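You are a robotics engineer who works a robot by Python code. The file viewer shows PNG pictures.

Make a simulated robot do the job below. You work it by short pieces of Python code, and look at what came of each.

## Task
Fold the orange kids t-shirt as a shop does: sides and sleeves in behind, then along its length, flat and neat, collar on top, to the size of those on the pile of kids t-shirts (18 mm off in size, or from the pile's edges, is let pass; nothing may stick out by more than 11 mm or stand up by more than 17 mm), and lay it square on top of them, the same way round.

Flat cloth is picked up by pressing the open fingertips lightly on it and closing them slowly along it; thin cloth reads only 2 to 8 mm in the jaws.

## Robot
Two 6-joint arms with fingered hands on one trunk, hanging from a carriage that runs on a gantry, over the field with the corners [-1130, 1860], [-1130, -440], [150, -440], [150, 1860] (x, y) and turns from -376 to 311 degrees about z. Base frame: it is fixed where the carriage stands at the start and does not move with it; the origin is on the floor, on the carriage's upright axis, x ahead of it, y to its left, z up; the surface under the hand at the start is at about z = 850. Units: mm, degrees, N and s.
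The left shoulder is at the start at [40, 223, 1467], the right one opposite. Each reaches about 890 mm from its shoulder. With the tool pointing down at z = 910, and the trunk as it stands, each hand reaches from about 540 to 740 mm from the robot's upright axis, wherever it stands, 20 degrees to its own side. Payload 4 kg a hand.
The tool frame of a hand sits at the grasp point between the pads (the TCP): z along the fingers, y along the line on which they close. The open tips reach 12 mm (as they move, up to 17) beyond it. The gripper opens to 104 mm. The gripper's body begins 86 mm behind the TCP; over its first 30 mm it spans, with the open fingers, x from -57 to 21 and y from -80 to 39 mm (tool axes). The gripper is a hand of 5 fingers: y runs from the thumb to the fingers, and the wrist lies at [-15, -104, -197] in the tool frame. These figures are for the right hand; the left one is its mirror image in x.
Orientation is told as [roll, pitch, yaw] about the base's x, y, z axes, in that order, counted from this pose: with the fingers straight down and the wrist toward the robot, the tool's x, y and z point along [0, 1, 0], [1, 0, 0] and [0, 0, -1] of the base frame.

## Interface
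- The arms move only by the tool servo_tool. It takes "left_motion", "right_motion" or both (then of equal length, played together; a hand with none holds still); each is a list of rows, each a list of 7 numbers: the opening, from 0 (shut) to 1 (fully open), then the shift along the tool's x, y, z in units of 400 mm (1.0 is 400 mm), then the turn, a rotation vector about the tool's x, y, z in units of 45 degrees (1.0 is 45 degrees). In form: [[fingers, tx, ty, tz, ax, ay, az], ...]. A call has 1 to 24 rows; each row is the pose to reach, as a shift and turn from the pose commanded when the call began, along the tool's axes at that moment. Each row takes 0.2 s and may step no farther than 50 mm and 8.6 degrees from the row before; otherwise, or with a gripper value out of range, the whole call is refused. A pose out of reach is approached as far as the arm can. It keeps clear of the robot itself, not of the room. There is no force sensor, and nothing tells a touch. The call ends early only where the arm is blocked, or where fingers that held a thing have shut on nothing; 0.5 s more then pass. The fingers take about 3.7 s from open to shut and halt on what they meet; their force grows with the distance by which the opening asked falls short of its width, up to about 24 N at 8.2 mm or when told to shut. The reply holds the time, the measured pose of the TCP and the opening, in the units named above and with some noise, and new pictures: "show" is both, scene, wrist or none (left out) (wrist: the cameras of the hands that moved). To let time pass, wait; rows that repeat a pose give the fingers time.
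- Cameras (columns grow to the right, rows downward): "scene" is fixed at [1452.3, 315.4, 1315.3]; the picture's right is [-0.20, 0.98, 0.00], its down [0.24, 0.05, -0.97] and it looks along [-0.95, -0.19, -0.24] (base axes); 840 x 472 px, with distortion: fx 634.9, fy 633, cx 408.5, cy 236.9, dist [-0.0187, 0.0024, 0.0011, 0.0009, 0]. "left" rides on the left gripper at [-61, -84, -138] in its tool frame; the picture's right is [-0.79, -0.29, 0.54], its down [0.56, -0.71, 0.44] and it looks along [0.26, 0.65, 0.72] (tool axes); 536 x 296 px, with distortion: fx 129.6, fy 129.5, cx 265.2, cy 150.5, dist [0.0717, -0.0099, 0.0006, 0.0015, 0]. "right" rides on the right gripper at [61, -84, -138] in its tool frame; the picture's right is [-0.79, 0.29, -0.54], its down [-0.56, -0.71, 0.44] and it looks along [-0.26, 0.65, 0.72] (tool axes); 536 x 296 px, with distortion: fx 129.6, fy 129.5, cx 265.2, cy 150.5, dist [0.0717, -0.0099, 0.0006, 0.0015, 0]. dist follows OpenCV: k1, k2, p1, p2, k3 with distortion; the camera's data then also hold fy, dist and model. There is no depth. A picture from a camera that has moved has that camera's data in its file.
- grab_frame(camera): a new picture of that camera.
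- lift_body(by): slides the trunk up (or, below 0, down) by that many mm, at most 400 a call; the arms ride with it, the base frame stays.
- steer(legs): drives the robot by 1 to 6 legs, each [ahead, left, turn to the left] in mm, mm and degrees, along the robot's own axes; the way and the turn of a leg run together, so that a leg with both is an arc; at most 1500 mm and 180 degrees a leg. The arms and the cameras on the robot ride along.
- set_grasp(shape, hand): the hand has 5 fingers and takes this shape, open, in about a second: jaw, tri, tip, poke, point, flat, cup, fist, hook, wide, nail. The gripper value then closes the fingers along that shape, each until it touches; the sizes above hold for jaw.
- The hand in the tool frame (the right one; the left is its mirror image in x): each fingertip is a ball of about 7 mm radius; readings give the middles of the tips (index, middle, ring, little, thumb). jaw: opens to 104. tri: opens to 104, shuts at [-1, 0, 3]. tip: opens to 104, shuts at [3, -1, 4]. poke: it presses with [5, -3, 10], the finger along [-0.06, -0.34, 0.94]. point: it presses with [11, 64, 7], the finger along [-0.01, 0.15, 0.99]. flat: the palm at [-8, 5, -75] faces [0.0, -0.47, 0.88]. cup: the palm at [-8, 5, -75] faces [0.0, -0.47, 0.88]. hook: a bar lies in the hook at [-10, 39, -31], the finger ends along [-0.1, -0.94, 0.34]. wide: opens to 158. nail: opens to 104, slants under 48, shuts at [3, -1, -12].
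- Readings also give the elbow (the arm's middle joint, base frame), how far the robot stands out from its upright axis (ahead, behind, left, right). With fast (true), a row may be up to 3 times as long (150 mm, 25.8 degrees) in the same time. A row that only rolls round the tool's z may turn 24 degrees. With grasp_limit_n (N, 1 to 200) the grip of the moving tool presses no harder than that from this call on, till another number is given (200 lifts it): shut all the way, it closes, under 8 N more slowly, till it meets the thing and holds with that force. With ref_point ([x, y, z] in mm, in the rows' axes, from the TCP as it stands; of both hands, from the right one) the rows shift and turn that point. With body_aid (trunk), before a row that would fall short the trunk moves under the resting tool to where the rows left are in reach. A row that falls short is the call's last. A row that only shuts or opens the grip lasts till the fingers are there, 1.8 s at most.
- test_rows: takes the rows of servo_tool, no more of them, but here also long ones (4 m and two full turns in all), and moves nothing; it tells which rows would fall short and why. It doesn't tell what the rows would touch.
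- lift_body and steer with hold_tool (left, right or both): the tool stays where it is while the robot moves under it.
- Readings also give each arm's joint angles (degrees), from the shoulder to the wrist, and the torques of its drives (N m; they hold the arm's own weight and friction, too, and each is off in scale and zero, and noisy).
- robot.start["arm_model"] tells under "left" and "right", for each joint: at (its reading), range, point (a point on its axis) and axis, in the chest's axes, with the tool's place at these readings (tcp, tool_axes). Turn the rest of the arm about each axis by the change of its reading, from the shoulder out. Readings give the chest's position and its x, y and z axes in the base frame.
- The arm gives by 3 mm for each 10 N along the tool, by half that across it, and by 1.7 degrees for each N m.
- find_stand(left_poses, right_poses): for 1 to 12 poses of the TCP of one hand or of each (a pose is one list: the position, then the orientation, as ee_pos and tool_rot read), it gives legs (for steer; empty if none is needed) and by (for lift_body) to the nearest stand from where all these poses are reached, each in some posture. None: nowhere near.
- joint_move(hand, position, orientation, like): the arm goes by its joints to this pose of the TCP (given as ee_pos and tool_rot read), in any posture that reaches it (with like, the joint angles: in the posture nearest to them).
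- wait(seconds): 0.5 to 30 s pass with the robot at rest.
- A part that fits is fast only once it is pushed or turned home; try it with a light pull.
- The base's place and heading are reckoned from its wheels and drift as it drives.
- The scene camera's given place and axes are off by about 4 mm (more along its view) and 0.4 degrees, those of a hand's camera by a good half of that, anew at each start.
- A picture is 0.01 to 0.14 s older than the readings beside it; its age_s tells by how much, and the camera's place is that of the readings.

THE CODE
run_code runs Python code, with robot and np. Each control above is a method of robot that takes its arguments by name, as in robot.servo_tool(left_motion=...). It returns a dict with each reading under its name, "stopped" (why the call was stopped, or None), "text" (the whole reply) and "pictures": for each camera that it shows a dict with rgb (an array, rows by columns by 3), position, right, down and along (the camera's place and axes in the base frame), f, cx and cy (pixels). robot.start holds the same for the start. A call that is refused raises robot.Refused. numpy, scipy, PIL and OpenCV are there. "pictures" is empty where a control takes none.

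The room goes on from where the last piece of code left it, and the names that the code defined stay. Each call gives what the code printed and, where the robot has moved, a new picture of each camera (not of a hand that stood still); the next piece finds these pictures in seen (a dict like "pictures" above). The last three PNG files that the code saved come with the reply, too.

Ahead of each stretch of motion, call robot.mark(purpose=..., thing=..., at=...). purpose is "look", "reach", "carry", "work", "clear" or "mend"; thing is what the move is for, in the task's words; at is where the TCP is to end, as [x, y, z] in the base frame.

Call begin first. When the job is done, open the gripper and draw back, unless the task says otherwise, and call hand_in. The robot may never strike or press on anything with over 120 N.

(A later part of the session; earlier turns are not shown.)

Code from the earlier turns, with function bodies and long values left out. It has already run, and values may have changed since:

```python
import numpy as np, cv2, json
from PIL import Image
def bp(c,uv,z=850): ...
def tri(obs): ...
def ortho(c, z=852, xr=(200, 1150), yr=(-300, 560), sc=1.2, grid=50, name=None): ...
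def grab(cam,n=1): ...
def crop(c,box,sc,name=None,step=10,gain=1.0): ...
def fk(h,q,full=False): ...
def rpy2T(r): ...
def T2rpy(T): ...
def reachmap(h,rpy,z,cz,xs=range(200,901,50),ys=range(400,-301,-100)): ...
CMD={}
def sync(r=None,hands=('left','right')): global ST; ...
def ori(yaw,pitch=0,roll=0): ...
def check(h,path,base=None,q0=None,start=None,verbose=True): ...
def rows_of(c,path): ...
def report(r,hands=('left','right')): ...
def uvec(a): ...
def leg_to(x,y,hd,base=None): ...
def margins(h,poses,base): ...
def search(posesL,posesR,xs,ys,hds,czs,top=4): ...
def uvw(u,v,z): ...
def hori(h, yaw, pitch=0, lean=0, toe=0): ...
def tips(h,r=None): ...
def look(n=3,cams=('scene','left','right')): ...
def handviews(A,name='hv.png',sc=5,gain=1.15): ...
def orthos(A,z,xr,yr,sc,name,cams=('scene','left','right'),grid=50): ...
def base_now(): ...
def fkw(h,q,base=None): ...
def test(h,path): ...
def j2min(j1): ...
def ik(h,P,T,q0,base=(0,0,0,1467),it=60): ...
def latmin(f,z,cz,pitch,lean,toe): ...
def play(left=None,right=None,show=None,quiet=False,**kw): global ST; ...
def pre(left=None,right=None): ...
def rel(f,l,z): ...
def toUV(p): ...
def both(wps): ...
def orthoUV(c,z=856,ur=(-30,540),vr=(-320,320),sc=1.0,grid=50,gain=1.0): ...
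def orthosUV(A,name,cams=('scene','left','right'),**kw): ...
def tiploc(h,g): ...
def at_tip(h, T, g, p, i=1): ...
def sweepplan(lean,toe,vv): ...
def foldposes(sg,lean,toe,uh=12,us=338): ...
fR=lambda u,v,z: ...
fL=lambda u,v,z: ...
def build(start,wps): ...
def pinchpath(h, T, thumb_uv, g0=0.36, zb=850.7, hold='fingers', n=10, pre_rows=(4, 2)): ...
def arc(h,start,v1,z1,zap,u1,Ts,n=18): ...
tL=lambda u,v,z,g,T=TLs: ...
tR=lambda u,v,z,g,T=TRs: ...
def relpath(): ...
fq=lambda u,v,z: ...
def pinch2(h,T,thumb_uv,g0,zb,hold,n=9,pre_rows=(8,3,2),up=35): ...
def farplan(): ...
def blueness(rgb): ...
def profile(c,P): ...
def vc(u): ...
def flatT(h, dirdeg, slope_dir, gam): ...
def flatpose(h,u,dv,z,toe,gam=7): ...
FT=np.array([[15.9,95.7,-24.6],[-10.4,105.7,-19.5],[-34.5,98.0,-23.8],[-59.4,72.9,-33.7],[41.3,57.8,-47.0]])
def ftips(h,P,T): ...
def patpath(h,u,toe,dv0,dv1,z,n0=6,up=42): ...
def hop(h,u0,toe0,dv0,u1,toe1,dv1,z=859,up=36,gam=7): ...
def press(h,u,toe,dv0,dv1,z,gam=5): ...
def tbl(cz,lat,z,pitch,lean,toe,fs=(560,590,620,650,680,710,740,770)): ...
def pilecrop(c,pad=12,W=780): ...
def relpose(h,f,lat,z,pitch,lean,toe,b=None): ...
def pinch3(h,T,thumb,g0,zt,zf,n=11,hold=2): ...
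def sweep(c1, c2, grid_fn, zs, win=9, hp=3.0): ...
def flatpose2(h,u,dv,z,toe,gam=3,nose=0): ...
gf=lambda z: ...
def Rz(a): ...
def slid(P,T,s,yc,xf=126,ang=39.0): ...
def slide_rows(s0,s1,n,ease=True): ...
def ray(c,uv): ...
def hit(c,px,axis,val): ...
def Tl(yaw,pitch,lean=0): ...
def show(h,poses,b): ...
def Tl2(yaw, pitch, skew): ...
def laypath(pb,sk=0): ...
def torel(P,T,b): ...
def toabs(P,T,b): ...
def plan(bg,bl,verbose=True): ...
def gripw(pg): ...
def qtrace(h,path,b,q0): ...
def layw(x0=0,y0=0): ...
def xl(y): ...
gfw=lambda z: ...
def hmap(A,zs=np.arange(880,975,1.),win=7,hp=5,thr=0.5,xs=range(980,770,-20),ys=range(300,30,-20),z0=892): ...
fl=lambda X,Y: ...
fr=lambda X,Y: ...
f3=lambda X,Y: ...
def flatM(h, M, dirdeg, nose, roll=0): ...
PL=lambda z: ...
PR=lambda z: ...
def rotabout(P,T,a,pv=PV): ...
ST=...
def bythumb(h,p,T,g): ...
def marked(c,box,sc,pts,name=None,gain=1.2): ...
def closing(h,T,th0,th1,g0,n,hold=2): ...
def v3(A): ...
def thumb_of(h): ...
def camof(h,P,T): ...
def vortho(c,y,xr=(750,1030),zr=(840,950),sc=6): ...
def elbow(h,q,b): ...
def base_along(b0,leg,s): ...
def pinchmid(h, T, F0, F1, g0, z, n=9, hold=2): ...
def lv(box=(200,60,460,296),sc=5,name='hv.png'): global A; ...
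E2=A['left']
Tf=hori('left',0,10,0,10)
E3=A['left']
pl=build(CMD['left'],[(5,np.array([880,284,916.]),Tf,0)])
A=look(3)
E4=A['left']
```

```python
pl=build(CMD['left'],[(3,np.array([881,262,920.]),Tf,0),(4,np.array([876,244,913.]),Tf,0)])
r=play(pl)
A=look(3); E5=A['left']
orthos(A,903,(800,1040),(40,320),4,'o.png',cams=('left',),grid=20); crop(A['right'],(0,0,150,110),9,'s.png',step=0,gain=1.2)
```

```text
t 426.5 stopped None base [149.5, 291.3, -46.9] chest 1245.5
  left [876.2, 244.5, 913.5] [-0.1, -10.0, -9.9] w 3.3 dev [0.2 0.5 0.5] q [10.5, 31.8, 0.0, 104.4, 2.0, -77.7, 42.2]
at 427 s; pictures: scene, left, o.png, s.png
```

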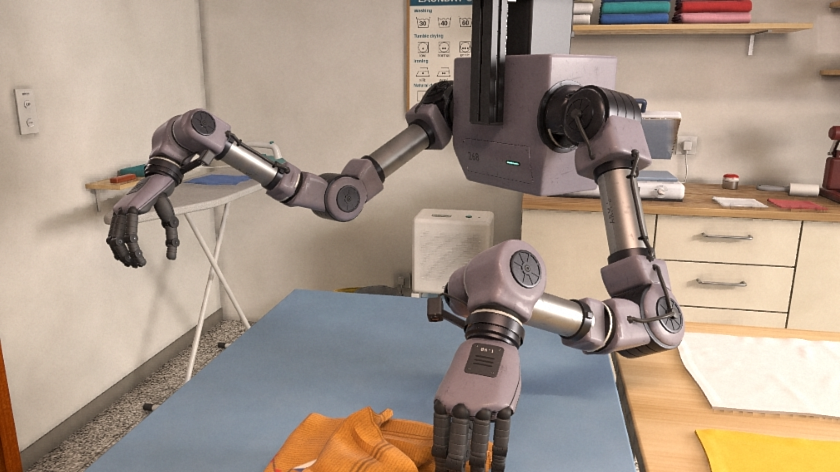

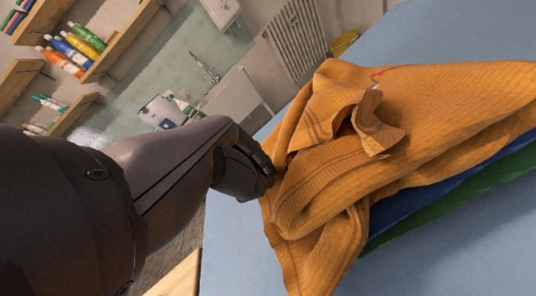

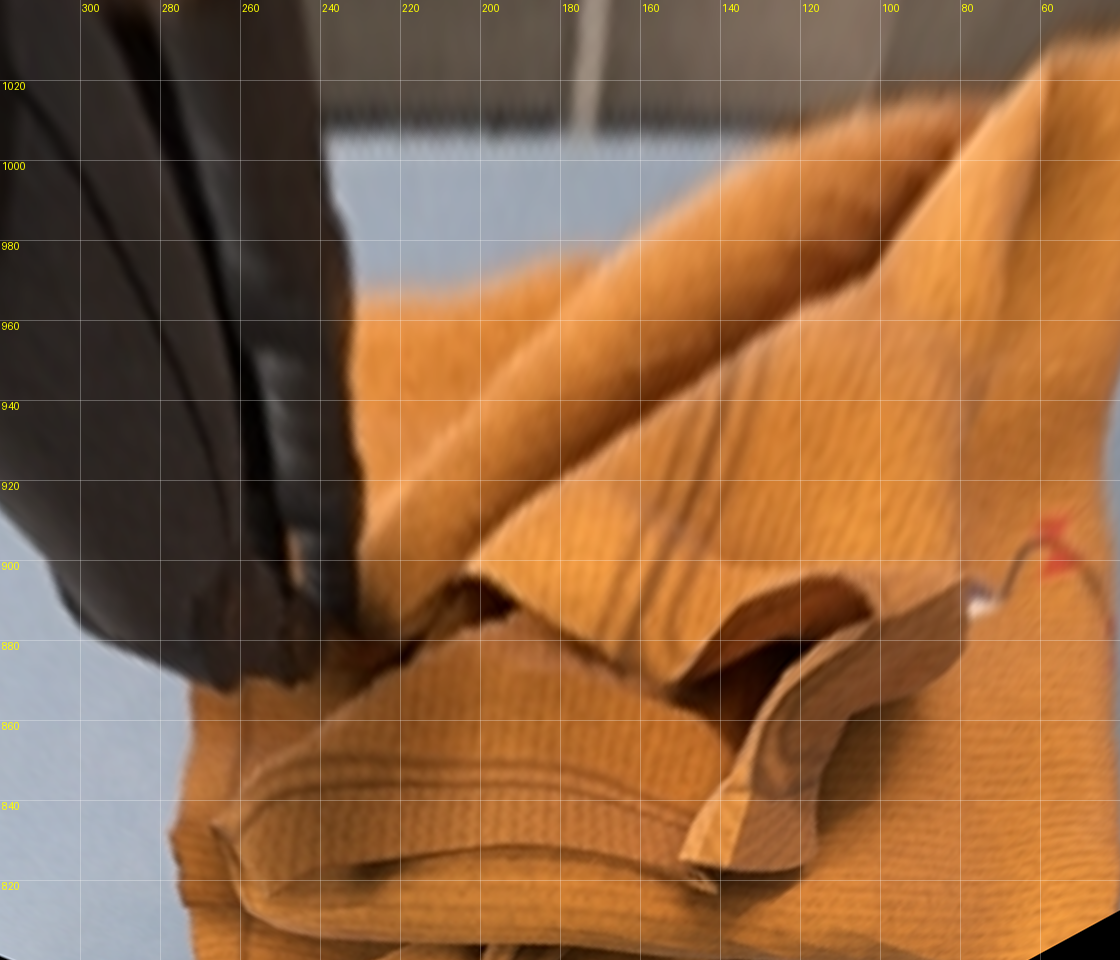

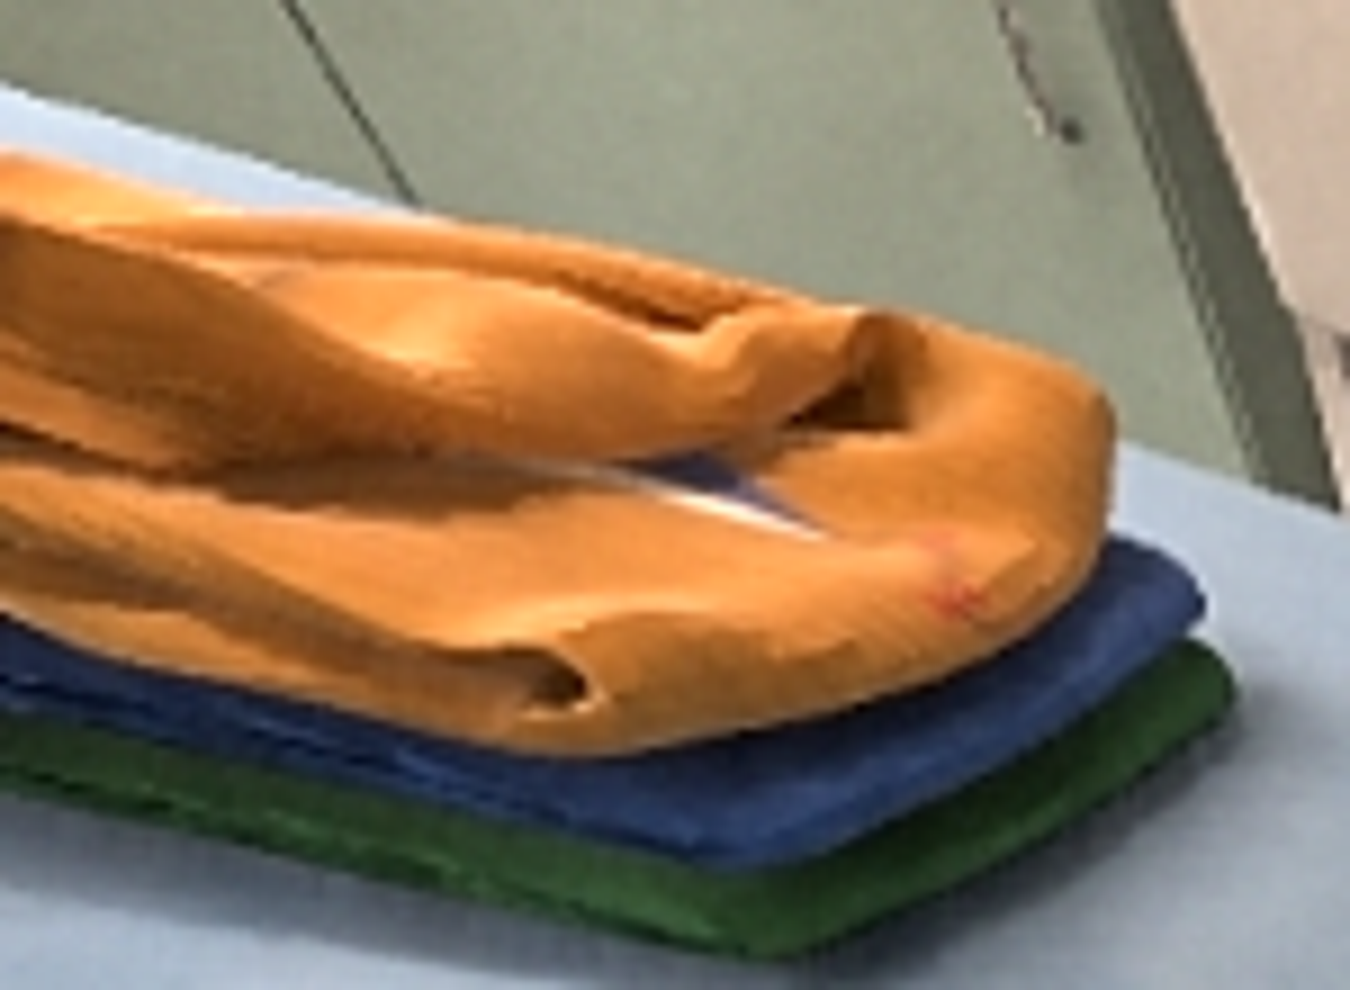

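```python
Pd=np.array([876,244,907.]); pl=build(CMD['left'],[(2,Pd,Tf,0)])
for k in range(1,7): pl.append((Pd+[1.0*k,0,0.3*k],Tf,0.08+0.14*min(1,k/5)))
pl+=build(pl[-1],[(4,Pd+[10,6,50],Tf,0.22),(6,np.array([975,290,1010.]),hori('left',0,5,0,20),0.3)])
if pre(pl): r=play(pl)
G1=look(3)
pl=build(CMD['left'],[(4,np.array([1055,255,975.]),hori('left',0,0,0,20),0.3)])
if pre(pl): r=play(pl)
G2=look(3); print(G1['left']['position'],G2['left']['position'])
I=[ortho(c['left'],z=910,xr=(780,1040),yr=(20,300),sc=3.2,grid=20) for c in (G1,G2)]
o=Image.new('RGB',(I[0].width*2,I[0].height)); o.paste(I[0],(0,0)); o.paste(I[1],(I[0].width,0)); o.save('o.png')
marked(G1['left'],(280,70,536,296),5,[],'hv.png',gain=1.05); marked(G2['left'],(280,70,536,296),5,[],'s.png',gain=1.05)
```

```text
left: rows 18 margin 31.9 at 12 q=[ 15.  39.   0. 106.  11. -83.  41.] err 0.0 step 23.6mm 1.9deg dq 4.9 elbow z 961
t 430.6 stopped None base [149.5, 291.3, -46.9] chest 1245.5
  left [975.4, 291.2, 1010.3] [-0.2, -5.2, -20.1] w 30.0 dev [0.4 1.2 0.3] q [28.1, 48.3, 0.0, 88.7, 30.6, -78.5, 23.4]
left: rows 4 margin 36.2 at 0 q=[ 34.  44.   0.  81.  27. -79.  18.] err 0.0 step 28.5mm 1.3deg dq 13.6 elbow z 1057
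t 431.7 stopped None base [149.5, 291.3, -46.9] chest 1245.5
  left [1055.7, 256.1, 975.8] [-0.1, 0.2, -20.0] w 30.3 dev [0.7 1.1 0.8] q [58.1, 34.0, 0.0, 42.9, 16.5, -68.1, 2.1]
[ 865.3  267.  1139.5] [ 957.3  227.  1113.2]
at 432 s; pictures: scene, left, o.png, hv.png, s.png
```

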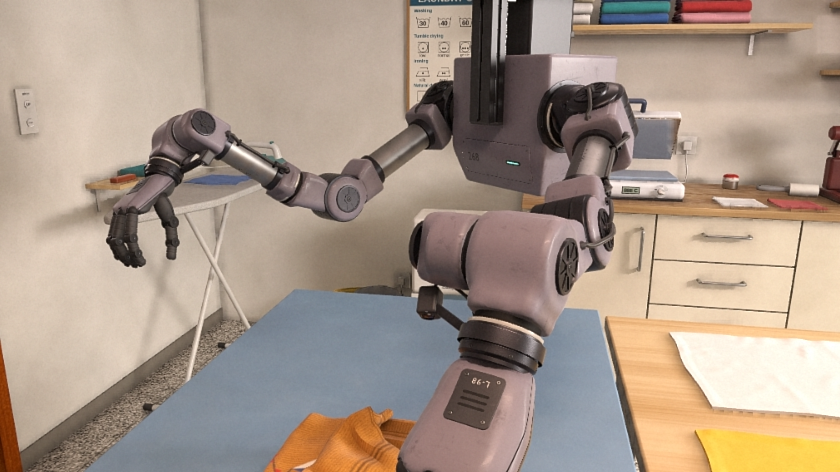

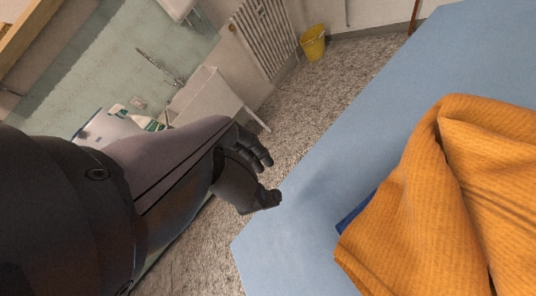

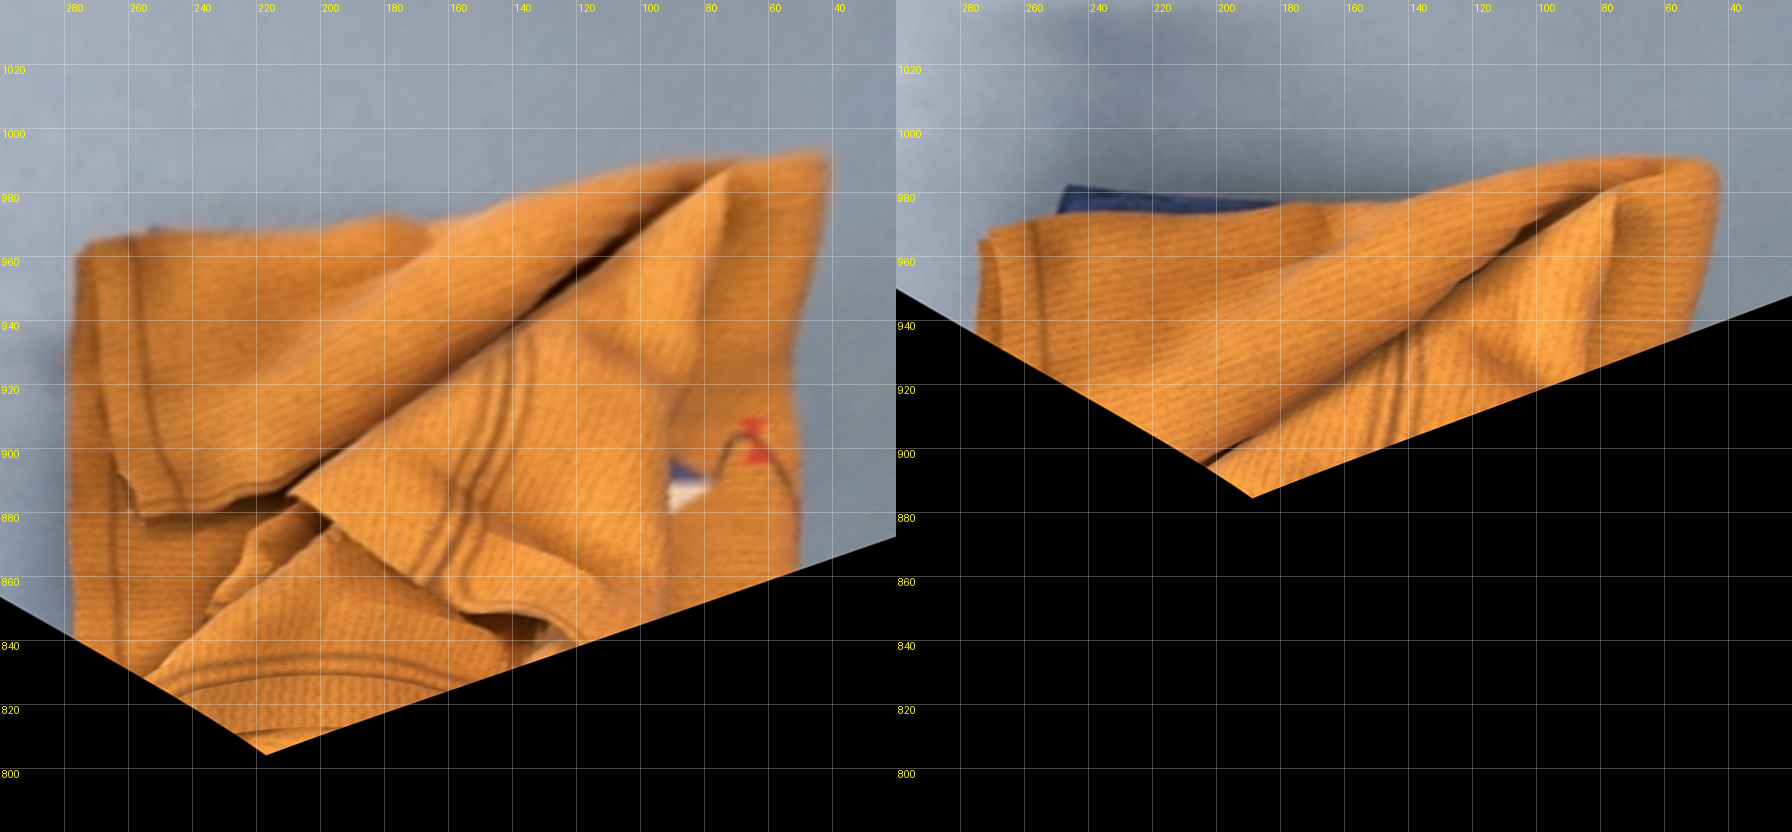

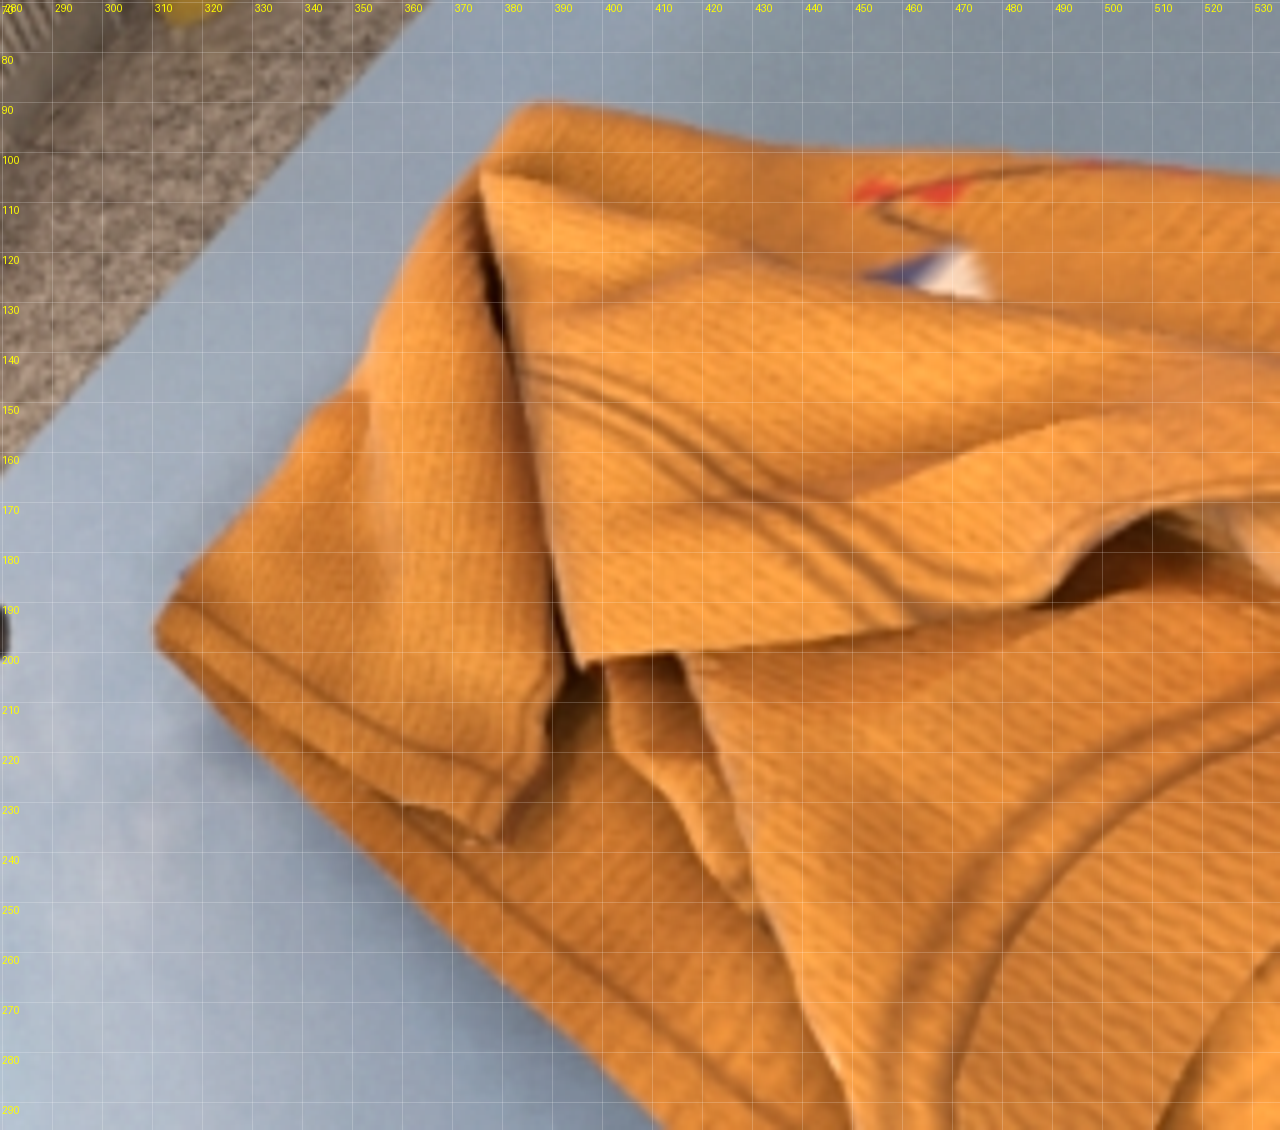

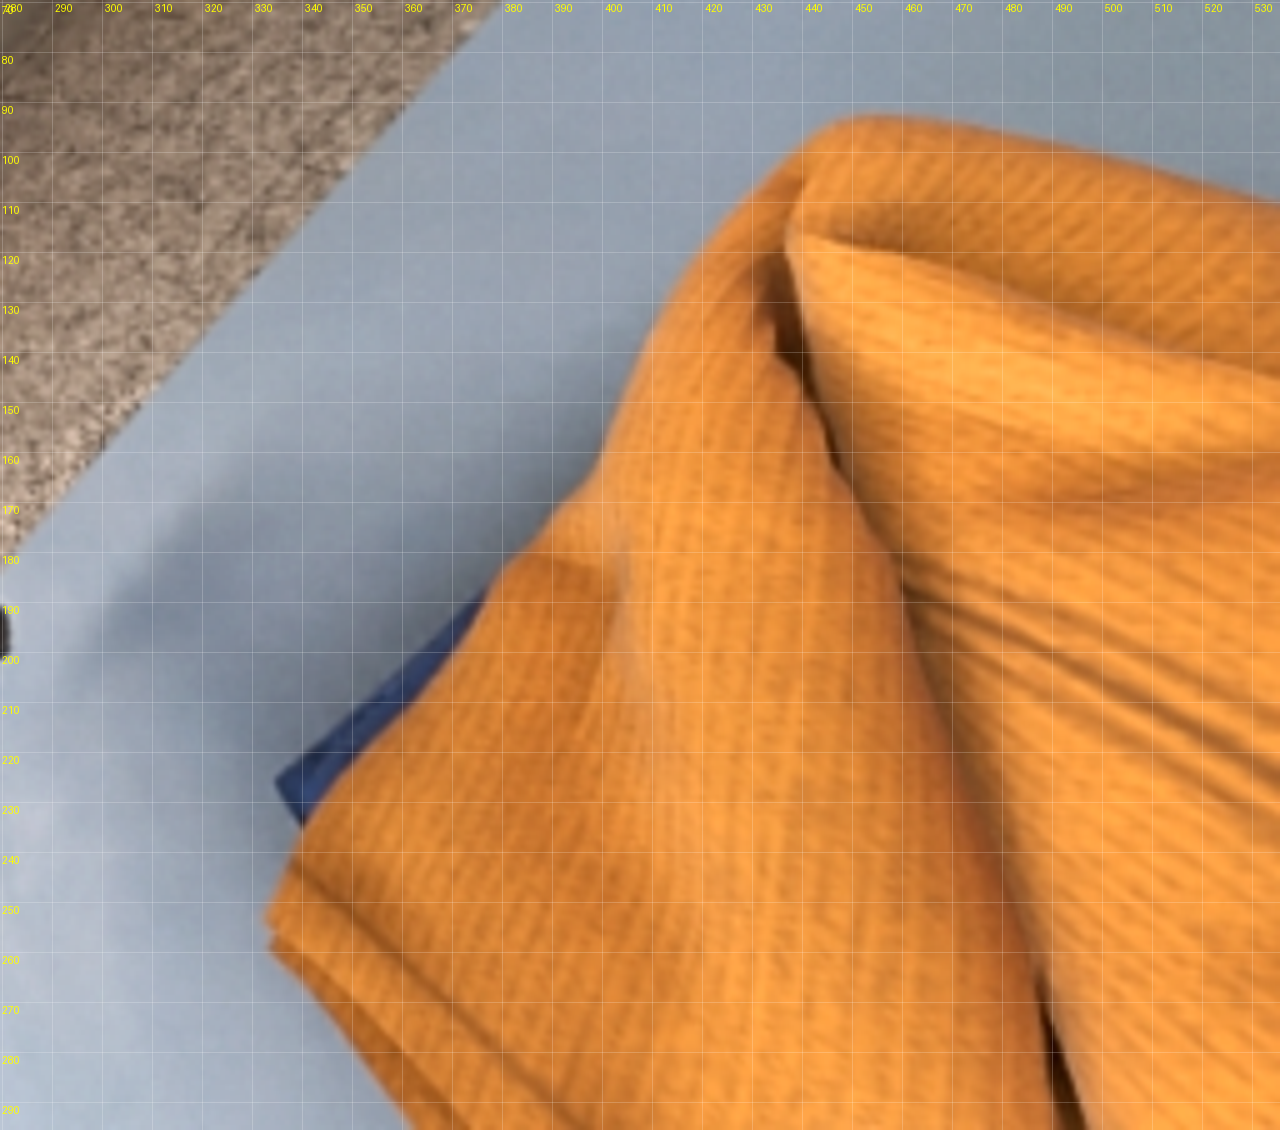

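```python
def hm2(ca,cb,xs=range(990,830,-10),ys=range(280,30,-15),thr=0.45,win=7,hp=5,z0=887):
    Hm,Sc=sweep(ca,cb,gfw,np.arange(880,975,1.),win=win,hp=hp)
    print('y   ',*[f'{v:4d}' for v in ys])
    for x in xs: print(x,' ',*[(f'{Hm[1000-x,320-y]-z0:4.0f}' if Sc[1000-x,320-y]>thr else '   .') for y in ys])
    return Hm,Sc
_=hm2(G1['left'],G2['left'],xs=range(990,880,-10))
g1,g2=G1['left'],G2['left']
for nm,obs in [('ear corner',[(g1,(376,104)),(g2,(437,117))]),('hem corner',[(g1,(310.5,195)),(g2,(332.5,252))]),('blue',[(g1,(315,184)),(g2,(334.5,226))]),('far fold',[(g1,(386,90)),(g2,(450,93))]),('dent',[(g1,(353,148)),(g2,(403,183))]),('armhole',[(g1,(383,142)),(g2,(460,186))])]:
    p,e=tri(obs); print(nm,p.round(0),np.round(e,1))
```

```text
y     280  265  250  235  220  205  190  175  160  145  130  115  100   85   70   55   40
990      .    .    .    .    .    .    .    .    .    .    .   32   30   31    .   37   30
980     12   11    .    .   -7    .   16    .   12   21    .   27   29   31    .   37   31
970     11   12    .    .    .    .    .    .   16   18   27   24   27   30   46   36   17
960      9   12   13    .    .    .   17   20   25   28   26   24   25   28   18    1   -7
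950      .   11   13   14   15   15   15   17   27   28   26   25   24   23    8   -3    .
940      .    .    .    .   15   14   14   25   28   29   28   25    .    .    .    .    .
930      .    .    .    .    .    .   32   26   29   30    .    .    .    .    .    .    .
920      .    .    .    .    .    .   22   27   27    .    .    .    .    .    .    .    .
910      .    .    .    .    .    .   20   24    .    .    .    .    .    .    .    .    .
900      .    .    .    .    .    .    .    .    .    .    .    .    .    .    .    .    .
890      .    .    .    .    .    .    .    .    .    .    .    .    .    .    .    .    .
ear corner [979.  85. 923.] [0.9 0.9]
hem corner [970. 272. 897.] [0.1 0.1]
blue [986. 250. 875.] [0. 0.]
far fold [986.  50. 918.] [0.7 0.7]
dent [964. 162. 908.] [1.5 1.5]
armhole [937. 142. 914.] [0.8 0.8]
at 432 s; pictures: none, as the robot has not moved
```

```python
robot.mark(purpose='mend',thing='near hem corner of the orange t-shirt',at=[780,272,900])
pl=build(CMD['left'],[(8,np.array([870,320,985.]),hori('left',0,5,0,28),0.3)])
if pre(pl): r=play(pl)
H1=look(3)
pl=build(CMD['left'],[(5,np.array([815,335,935.]),hori('left',0,12,0,42),0.3)])
if pre(pl): r=play(pl)
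H2=look(3); print(H1['left']['position'],H2['left']['position'])
I=[ortho(c['left'],z=900,xr=(730,920),yr=(60,310),sc=3.6,grid=20) for c in (H1,H2)]
o=Image.new('RGB',(I[0].width*2,I[0].height)); o.paste(I[0],(0,0)); o.paste(I[1],(I[0].width,0)); o.save('o.png')
marked(H1['left'],(290,60,500,270),6,[],'hv.png',gain=1.05); marked(H2['left'],(270,40,450,210),7,[],'s.png',gain=1.05)
```

```text
left: rows 8 margin 27.5 at 7 q=[-12.  79.   0. 116.  48. -56.  51.] err 70.3 step 30.6mm 1.2deg dq 12.9 elbow z 1050
left hand would fall short row 7, 8 (row 7: the arm can't take that pose from this posture; short by 12.0 mm and 1.0 degrees; the last pose is in reach with the trunk moved by 100.0 mm; with body_aid the robot looks for a place from which the rows are in reach)
left: rows 5 margin 21.9 at 4 q=[-31.  80.   0. 122.  45. -31.  40.] err 152.8 step 63.5mm 5.0deg dq 30.4 elbow z 1048
left hand would fall short row 4, 5 (row 4: the arm can't take that pose from this posture; short by 51.0 mm and 5.0 degrees; the last pose is in reach with the trunk moved by 100.0 mm; with body_aid the robot looks for a place from which the rows are in reach)
[ 957.3  227.  1113.2] [ 957.3  227.  1113.2]
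at 432 s; pictures: scene, o.png, hv.png, s.png
```

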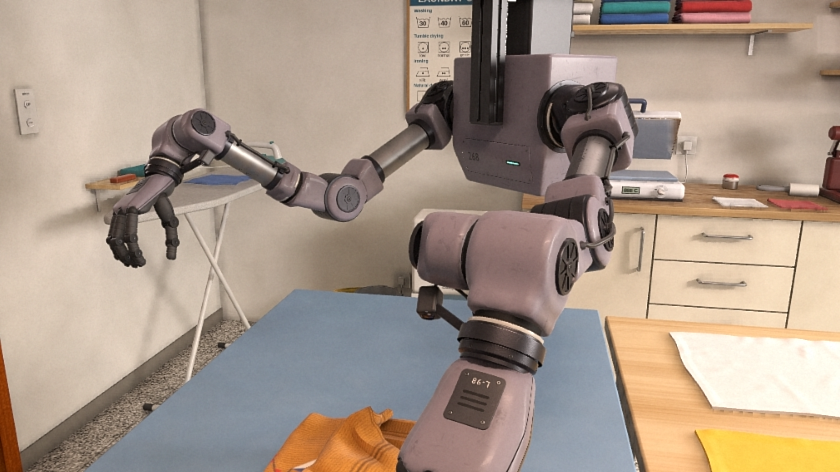

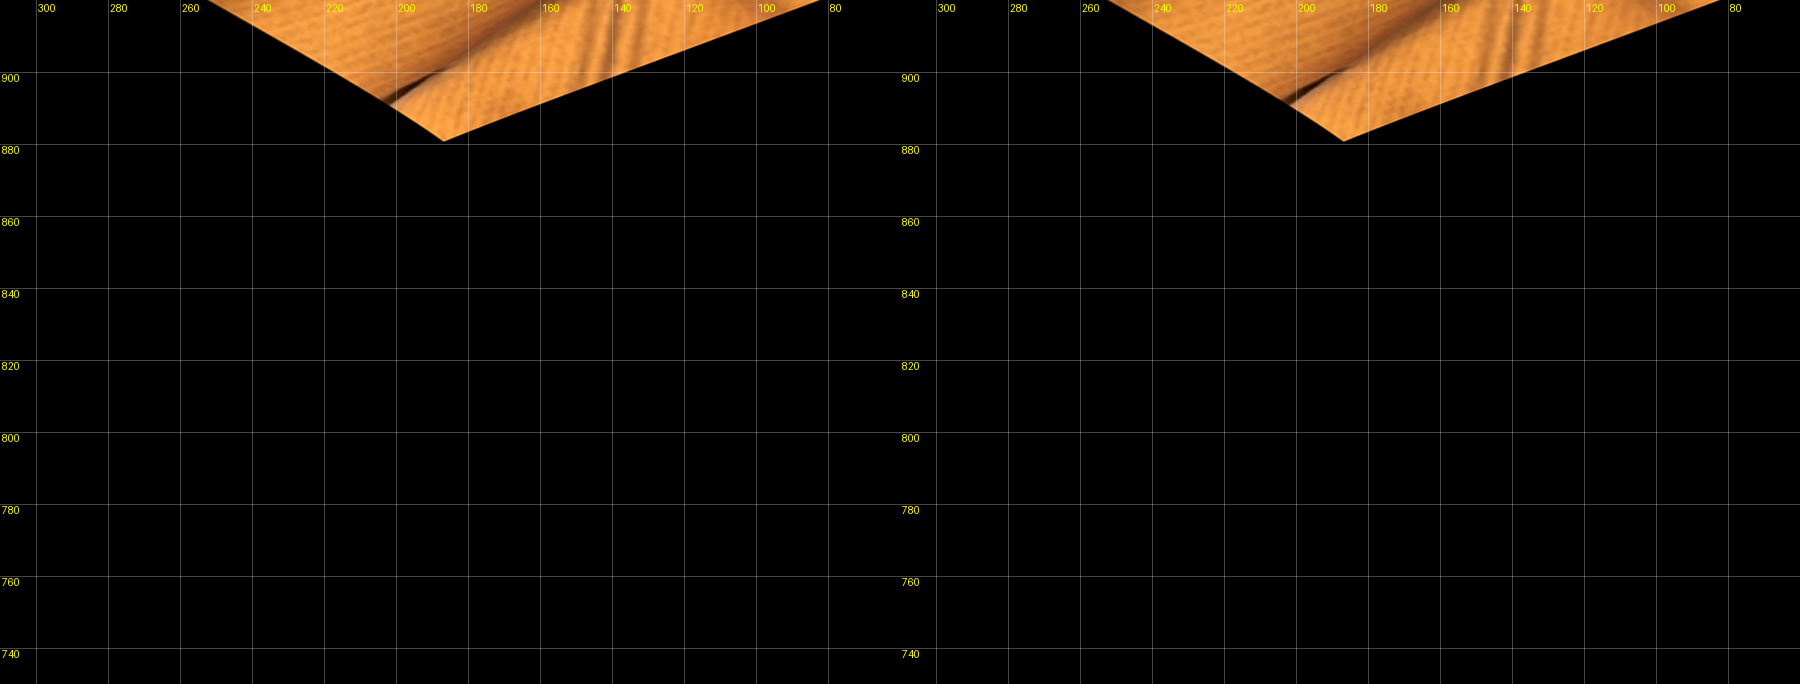

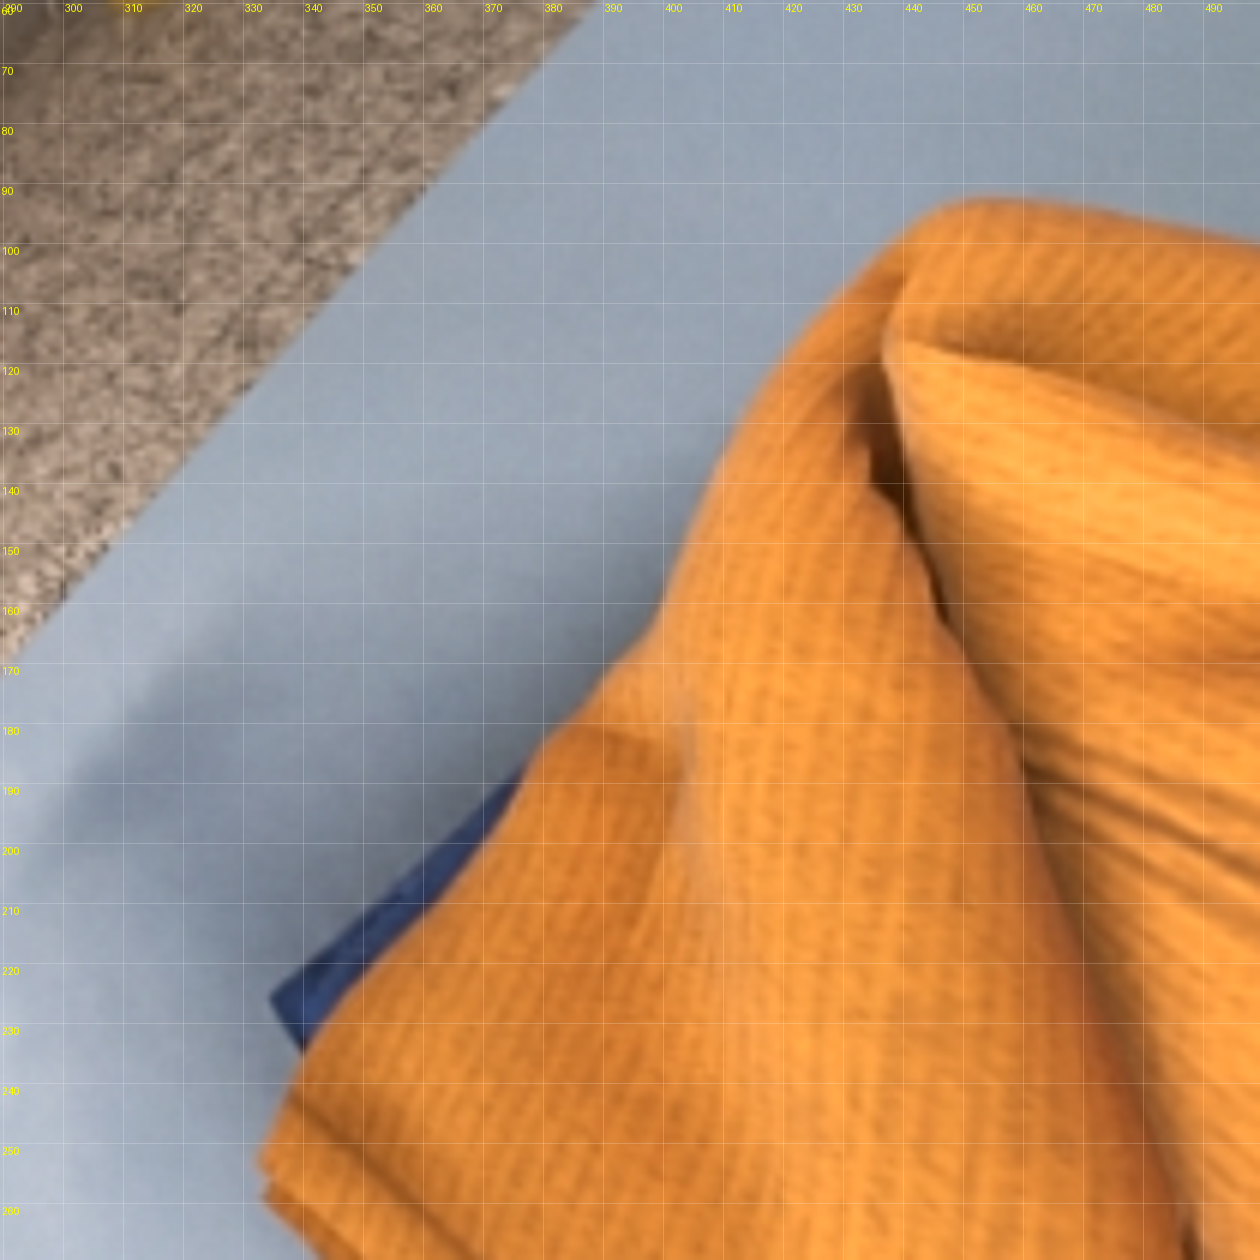

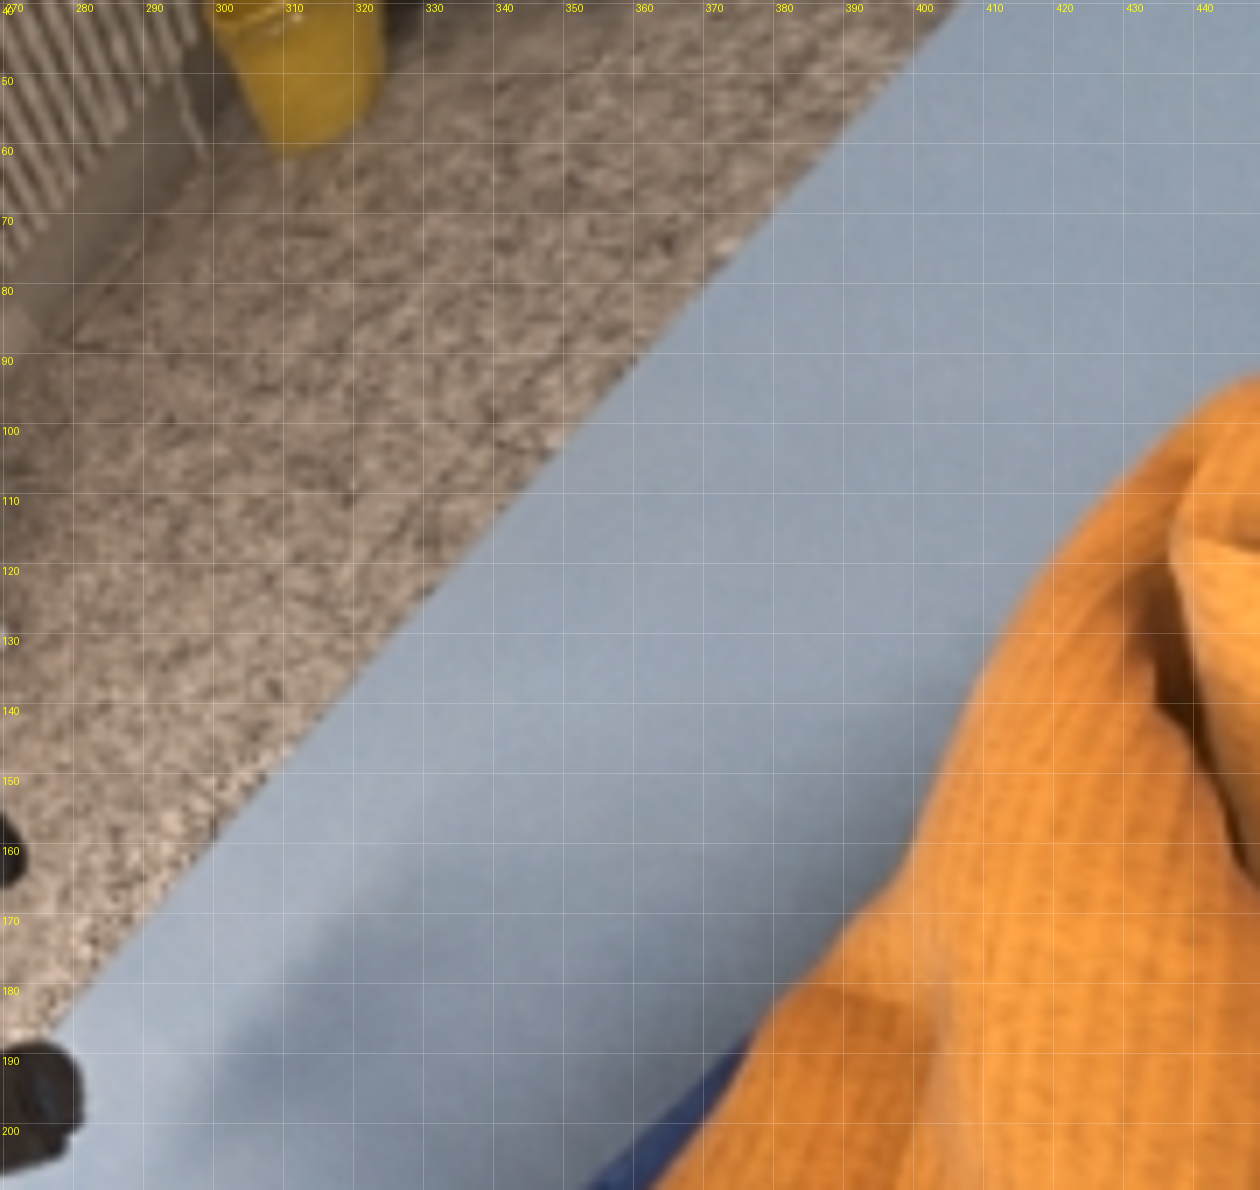

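```python
print(np.round(FT,0))
q0=np.array(ST['left_joint angles'])
for M,d,n,ro in [((966,132,897),-52,12,0),((966,132,897),-52,18,0),((966,132,897),-40,15,0),((935,172,897),-52,15,0)]:
    P,T=flatM('left',M,d,n,ro); q,e,mg=ik('left',P,T,q0,base_now())
    print(M,d,n,'mg',round(mg),round(e),q.round(0),'elbow',elbow('left',q,base_now()).round(0)); print(np.round(ftips('left',P,T)), 'cam',(P+T@[-61,-84,-138]).round(0),'wrist',(P+T@[15,-104,-197]).round(0))
for b in [base_now(),(146,330,-30,1245.5),(146,300,-25,1245.5),(146,260,-25,1245.5)]:
    out=[]
    for k,(P,a) in {'nearlook':((850,300,950),(8,0,14)),'near':((780,268,893),(22,0,14)),'nearout':((745,268,930),(15,0,14)),'near2':((860,262,908),(0,0,14)),'re':((845,120,950),(20,0,25)),'lay':((972,252,910),(12,0,10))}.items():
        q,e,mg=ik('left',np.array(P,float),hori('left',0,*a),np.array([10,30,0,105,5,-75,40.]),b); out.append(f'{k}:{mg:.0f}/{e:.0f}/z{elbow("left",q,b)[2]:.0f}')
    print(np.round(b[1:3]),*out)
```

```text
[[ 16.  96. -25.]
 [-10. 106. -20.]
 [-34.  98. -24.]
 [-59.  73. -34.]
 [ 41.  58. -47.]]
(966, 132, 897) -52 12 mg 50 0 [ 10.  39.   0.  91.  44. -47.  -6.] elbow [547. 507. 988.]
[[938. 124. 906.]
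 [966. 132. 904.]
 [980. 154. 906.]
 [983. 190. 909.]
 [892. 142. 917.]] cam [777. 258. 965.] wrist [ 815.  332. 1016.]
(966, 132, 897) -52 18 mg 50 0 [ 13.  39.   0.  91.  43. -57.  -5.] elbow [557. 495. 993.]
[[939. 124. 907.]
 [966. 132. 904.]
 [980. 153. 907.]
 [983. 190. 912.]
 [893. 141. 923.]] cam [782. 252. 987.] wrist [ 823.  322. 1042.]
(966, 132, 897) -40 15 mg 43 0 [ 11.  32.   0.  95.  23. -56.  12.] elbow [527. 474. 964.]
[[941. 119. 907.]
 [966. 132. 904.]
 [975. 156. 906.]
 [971. 192. 910.]
 [892. 126. 920.]] cam [758. 213. 976.] wrist [ 782.  293. 1029.]
(935, 172, 897) -52 15 mg 43 0 [ -2.  49.   0. 101.  46. -45.   5.] elbow [ 541.  573. 1019.]
[[908. 164. 907.]
 [935. 172. 904.]
 [949. 194. 906.]
 [952. 230. 910.]
 [862. 182. 920.]] cam [748. 295. 976.] wrist [ 788.  367. 1029.]
[290. -47.] nearlook:26/0/z1073 near:22/0/z946 nearout:12/0/z949 near2:31/0/z985 re:25/0/z937 lay:46/0/z991
[330 -30] nearlook:19/0/z961 near:1/0/z918 nearout:-4/0/z930 near2:18/0/z982 re:2/0/z990 lay:25/0/z1033
[300 -25] nearlook:17/0/z967 near:-2/0/z922 nearout:-6/0/z934 near2:15/0/z989 re:-1/0/z994 lay:23/0/z1043
[260 -25] nearlook:22/0/z960 near:5/0/z911 nearout:1/0/z919 near2:19/0/z978 re:1/0/z979 lay:25/0/z1028
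at 432 s; pictures: none, as the robot has not moved
```

```python
robot.mark(purpose='mend',thing='far side flap of the orange t-shirt',at=[957,139,905])
Tq=hori('left',0,1,2,52); g=0.33
def at(th,z): return bythumb('left',[th[0],th[1],z+7],Tq,g)
a1,a2=(942,160),(926,181)
pl=build(CMD['left'],[(6,at(a1,932),Tq,g),(3,at(a1,895),Tq,g)]); pl+=[pl[-1]]*2
pl+=build(pl[-1],[(2,at((936,168),922),Tq,g),(1,at((929,177),922),Tq,g),(3,at(a2,895),Tq,g)]); pl+=[pl[-1]]*2
pl+=build(pl[-1],[(3,at((922,190),945),Tq,g),(7,np.array([860,298,965.]),hori('left',0,8,0,14),0.33)])
print((at(a1,895)+tiploc('left',g)@Tq.T).round(0))
if pre(pl):
    r=play(pl); H1=look(3); print(H1['left']['position'])
    ortho(H1['left'],z=902,xr=(730,1010),yr=(30,310),sc=3.6,grid=20,name='o.png'); marked(H1['left'],(270,60,500,296),5,[],'hv.png',gain=1.05); crop(H1['right'],(0,0,150,110),9,'s.png',step=0,gain=1.2)
```

```text
[[ 966.  117.  902.]
 [ 980.  128.  902.]
 [ 995.  139.  904.]
 [1011.  151.  916.]
 [ 942.  160.  902.]]
left: rows 29 margin 26.5 at 28 q=[ -5.  61.   0. 117.  24. -74.  60.] err 0.0 step 34.5mm 5.5deg dq 12.4 elbow z 1017
t 438.4 stopped None base [149.5, 291.3, -46.9] chest 1245.5
  left [860.3, 297.6, 965.3] [-0.3, -8.0, -14.0] w 34.4 dev [ 0.3 -0.4  0.3] q [-5.4, 61.6, 0.0, 117.5, 23.9, -73.4, 60.5]
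[ 747.3  263.5 1089.7]
at 438 s; pictures: scene, left, o.png, hv.png, s.png
```

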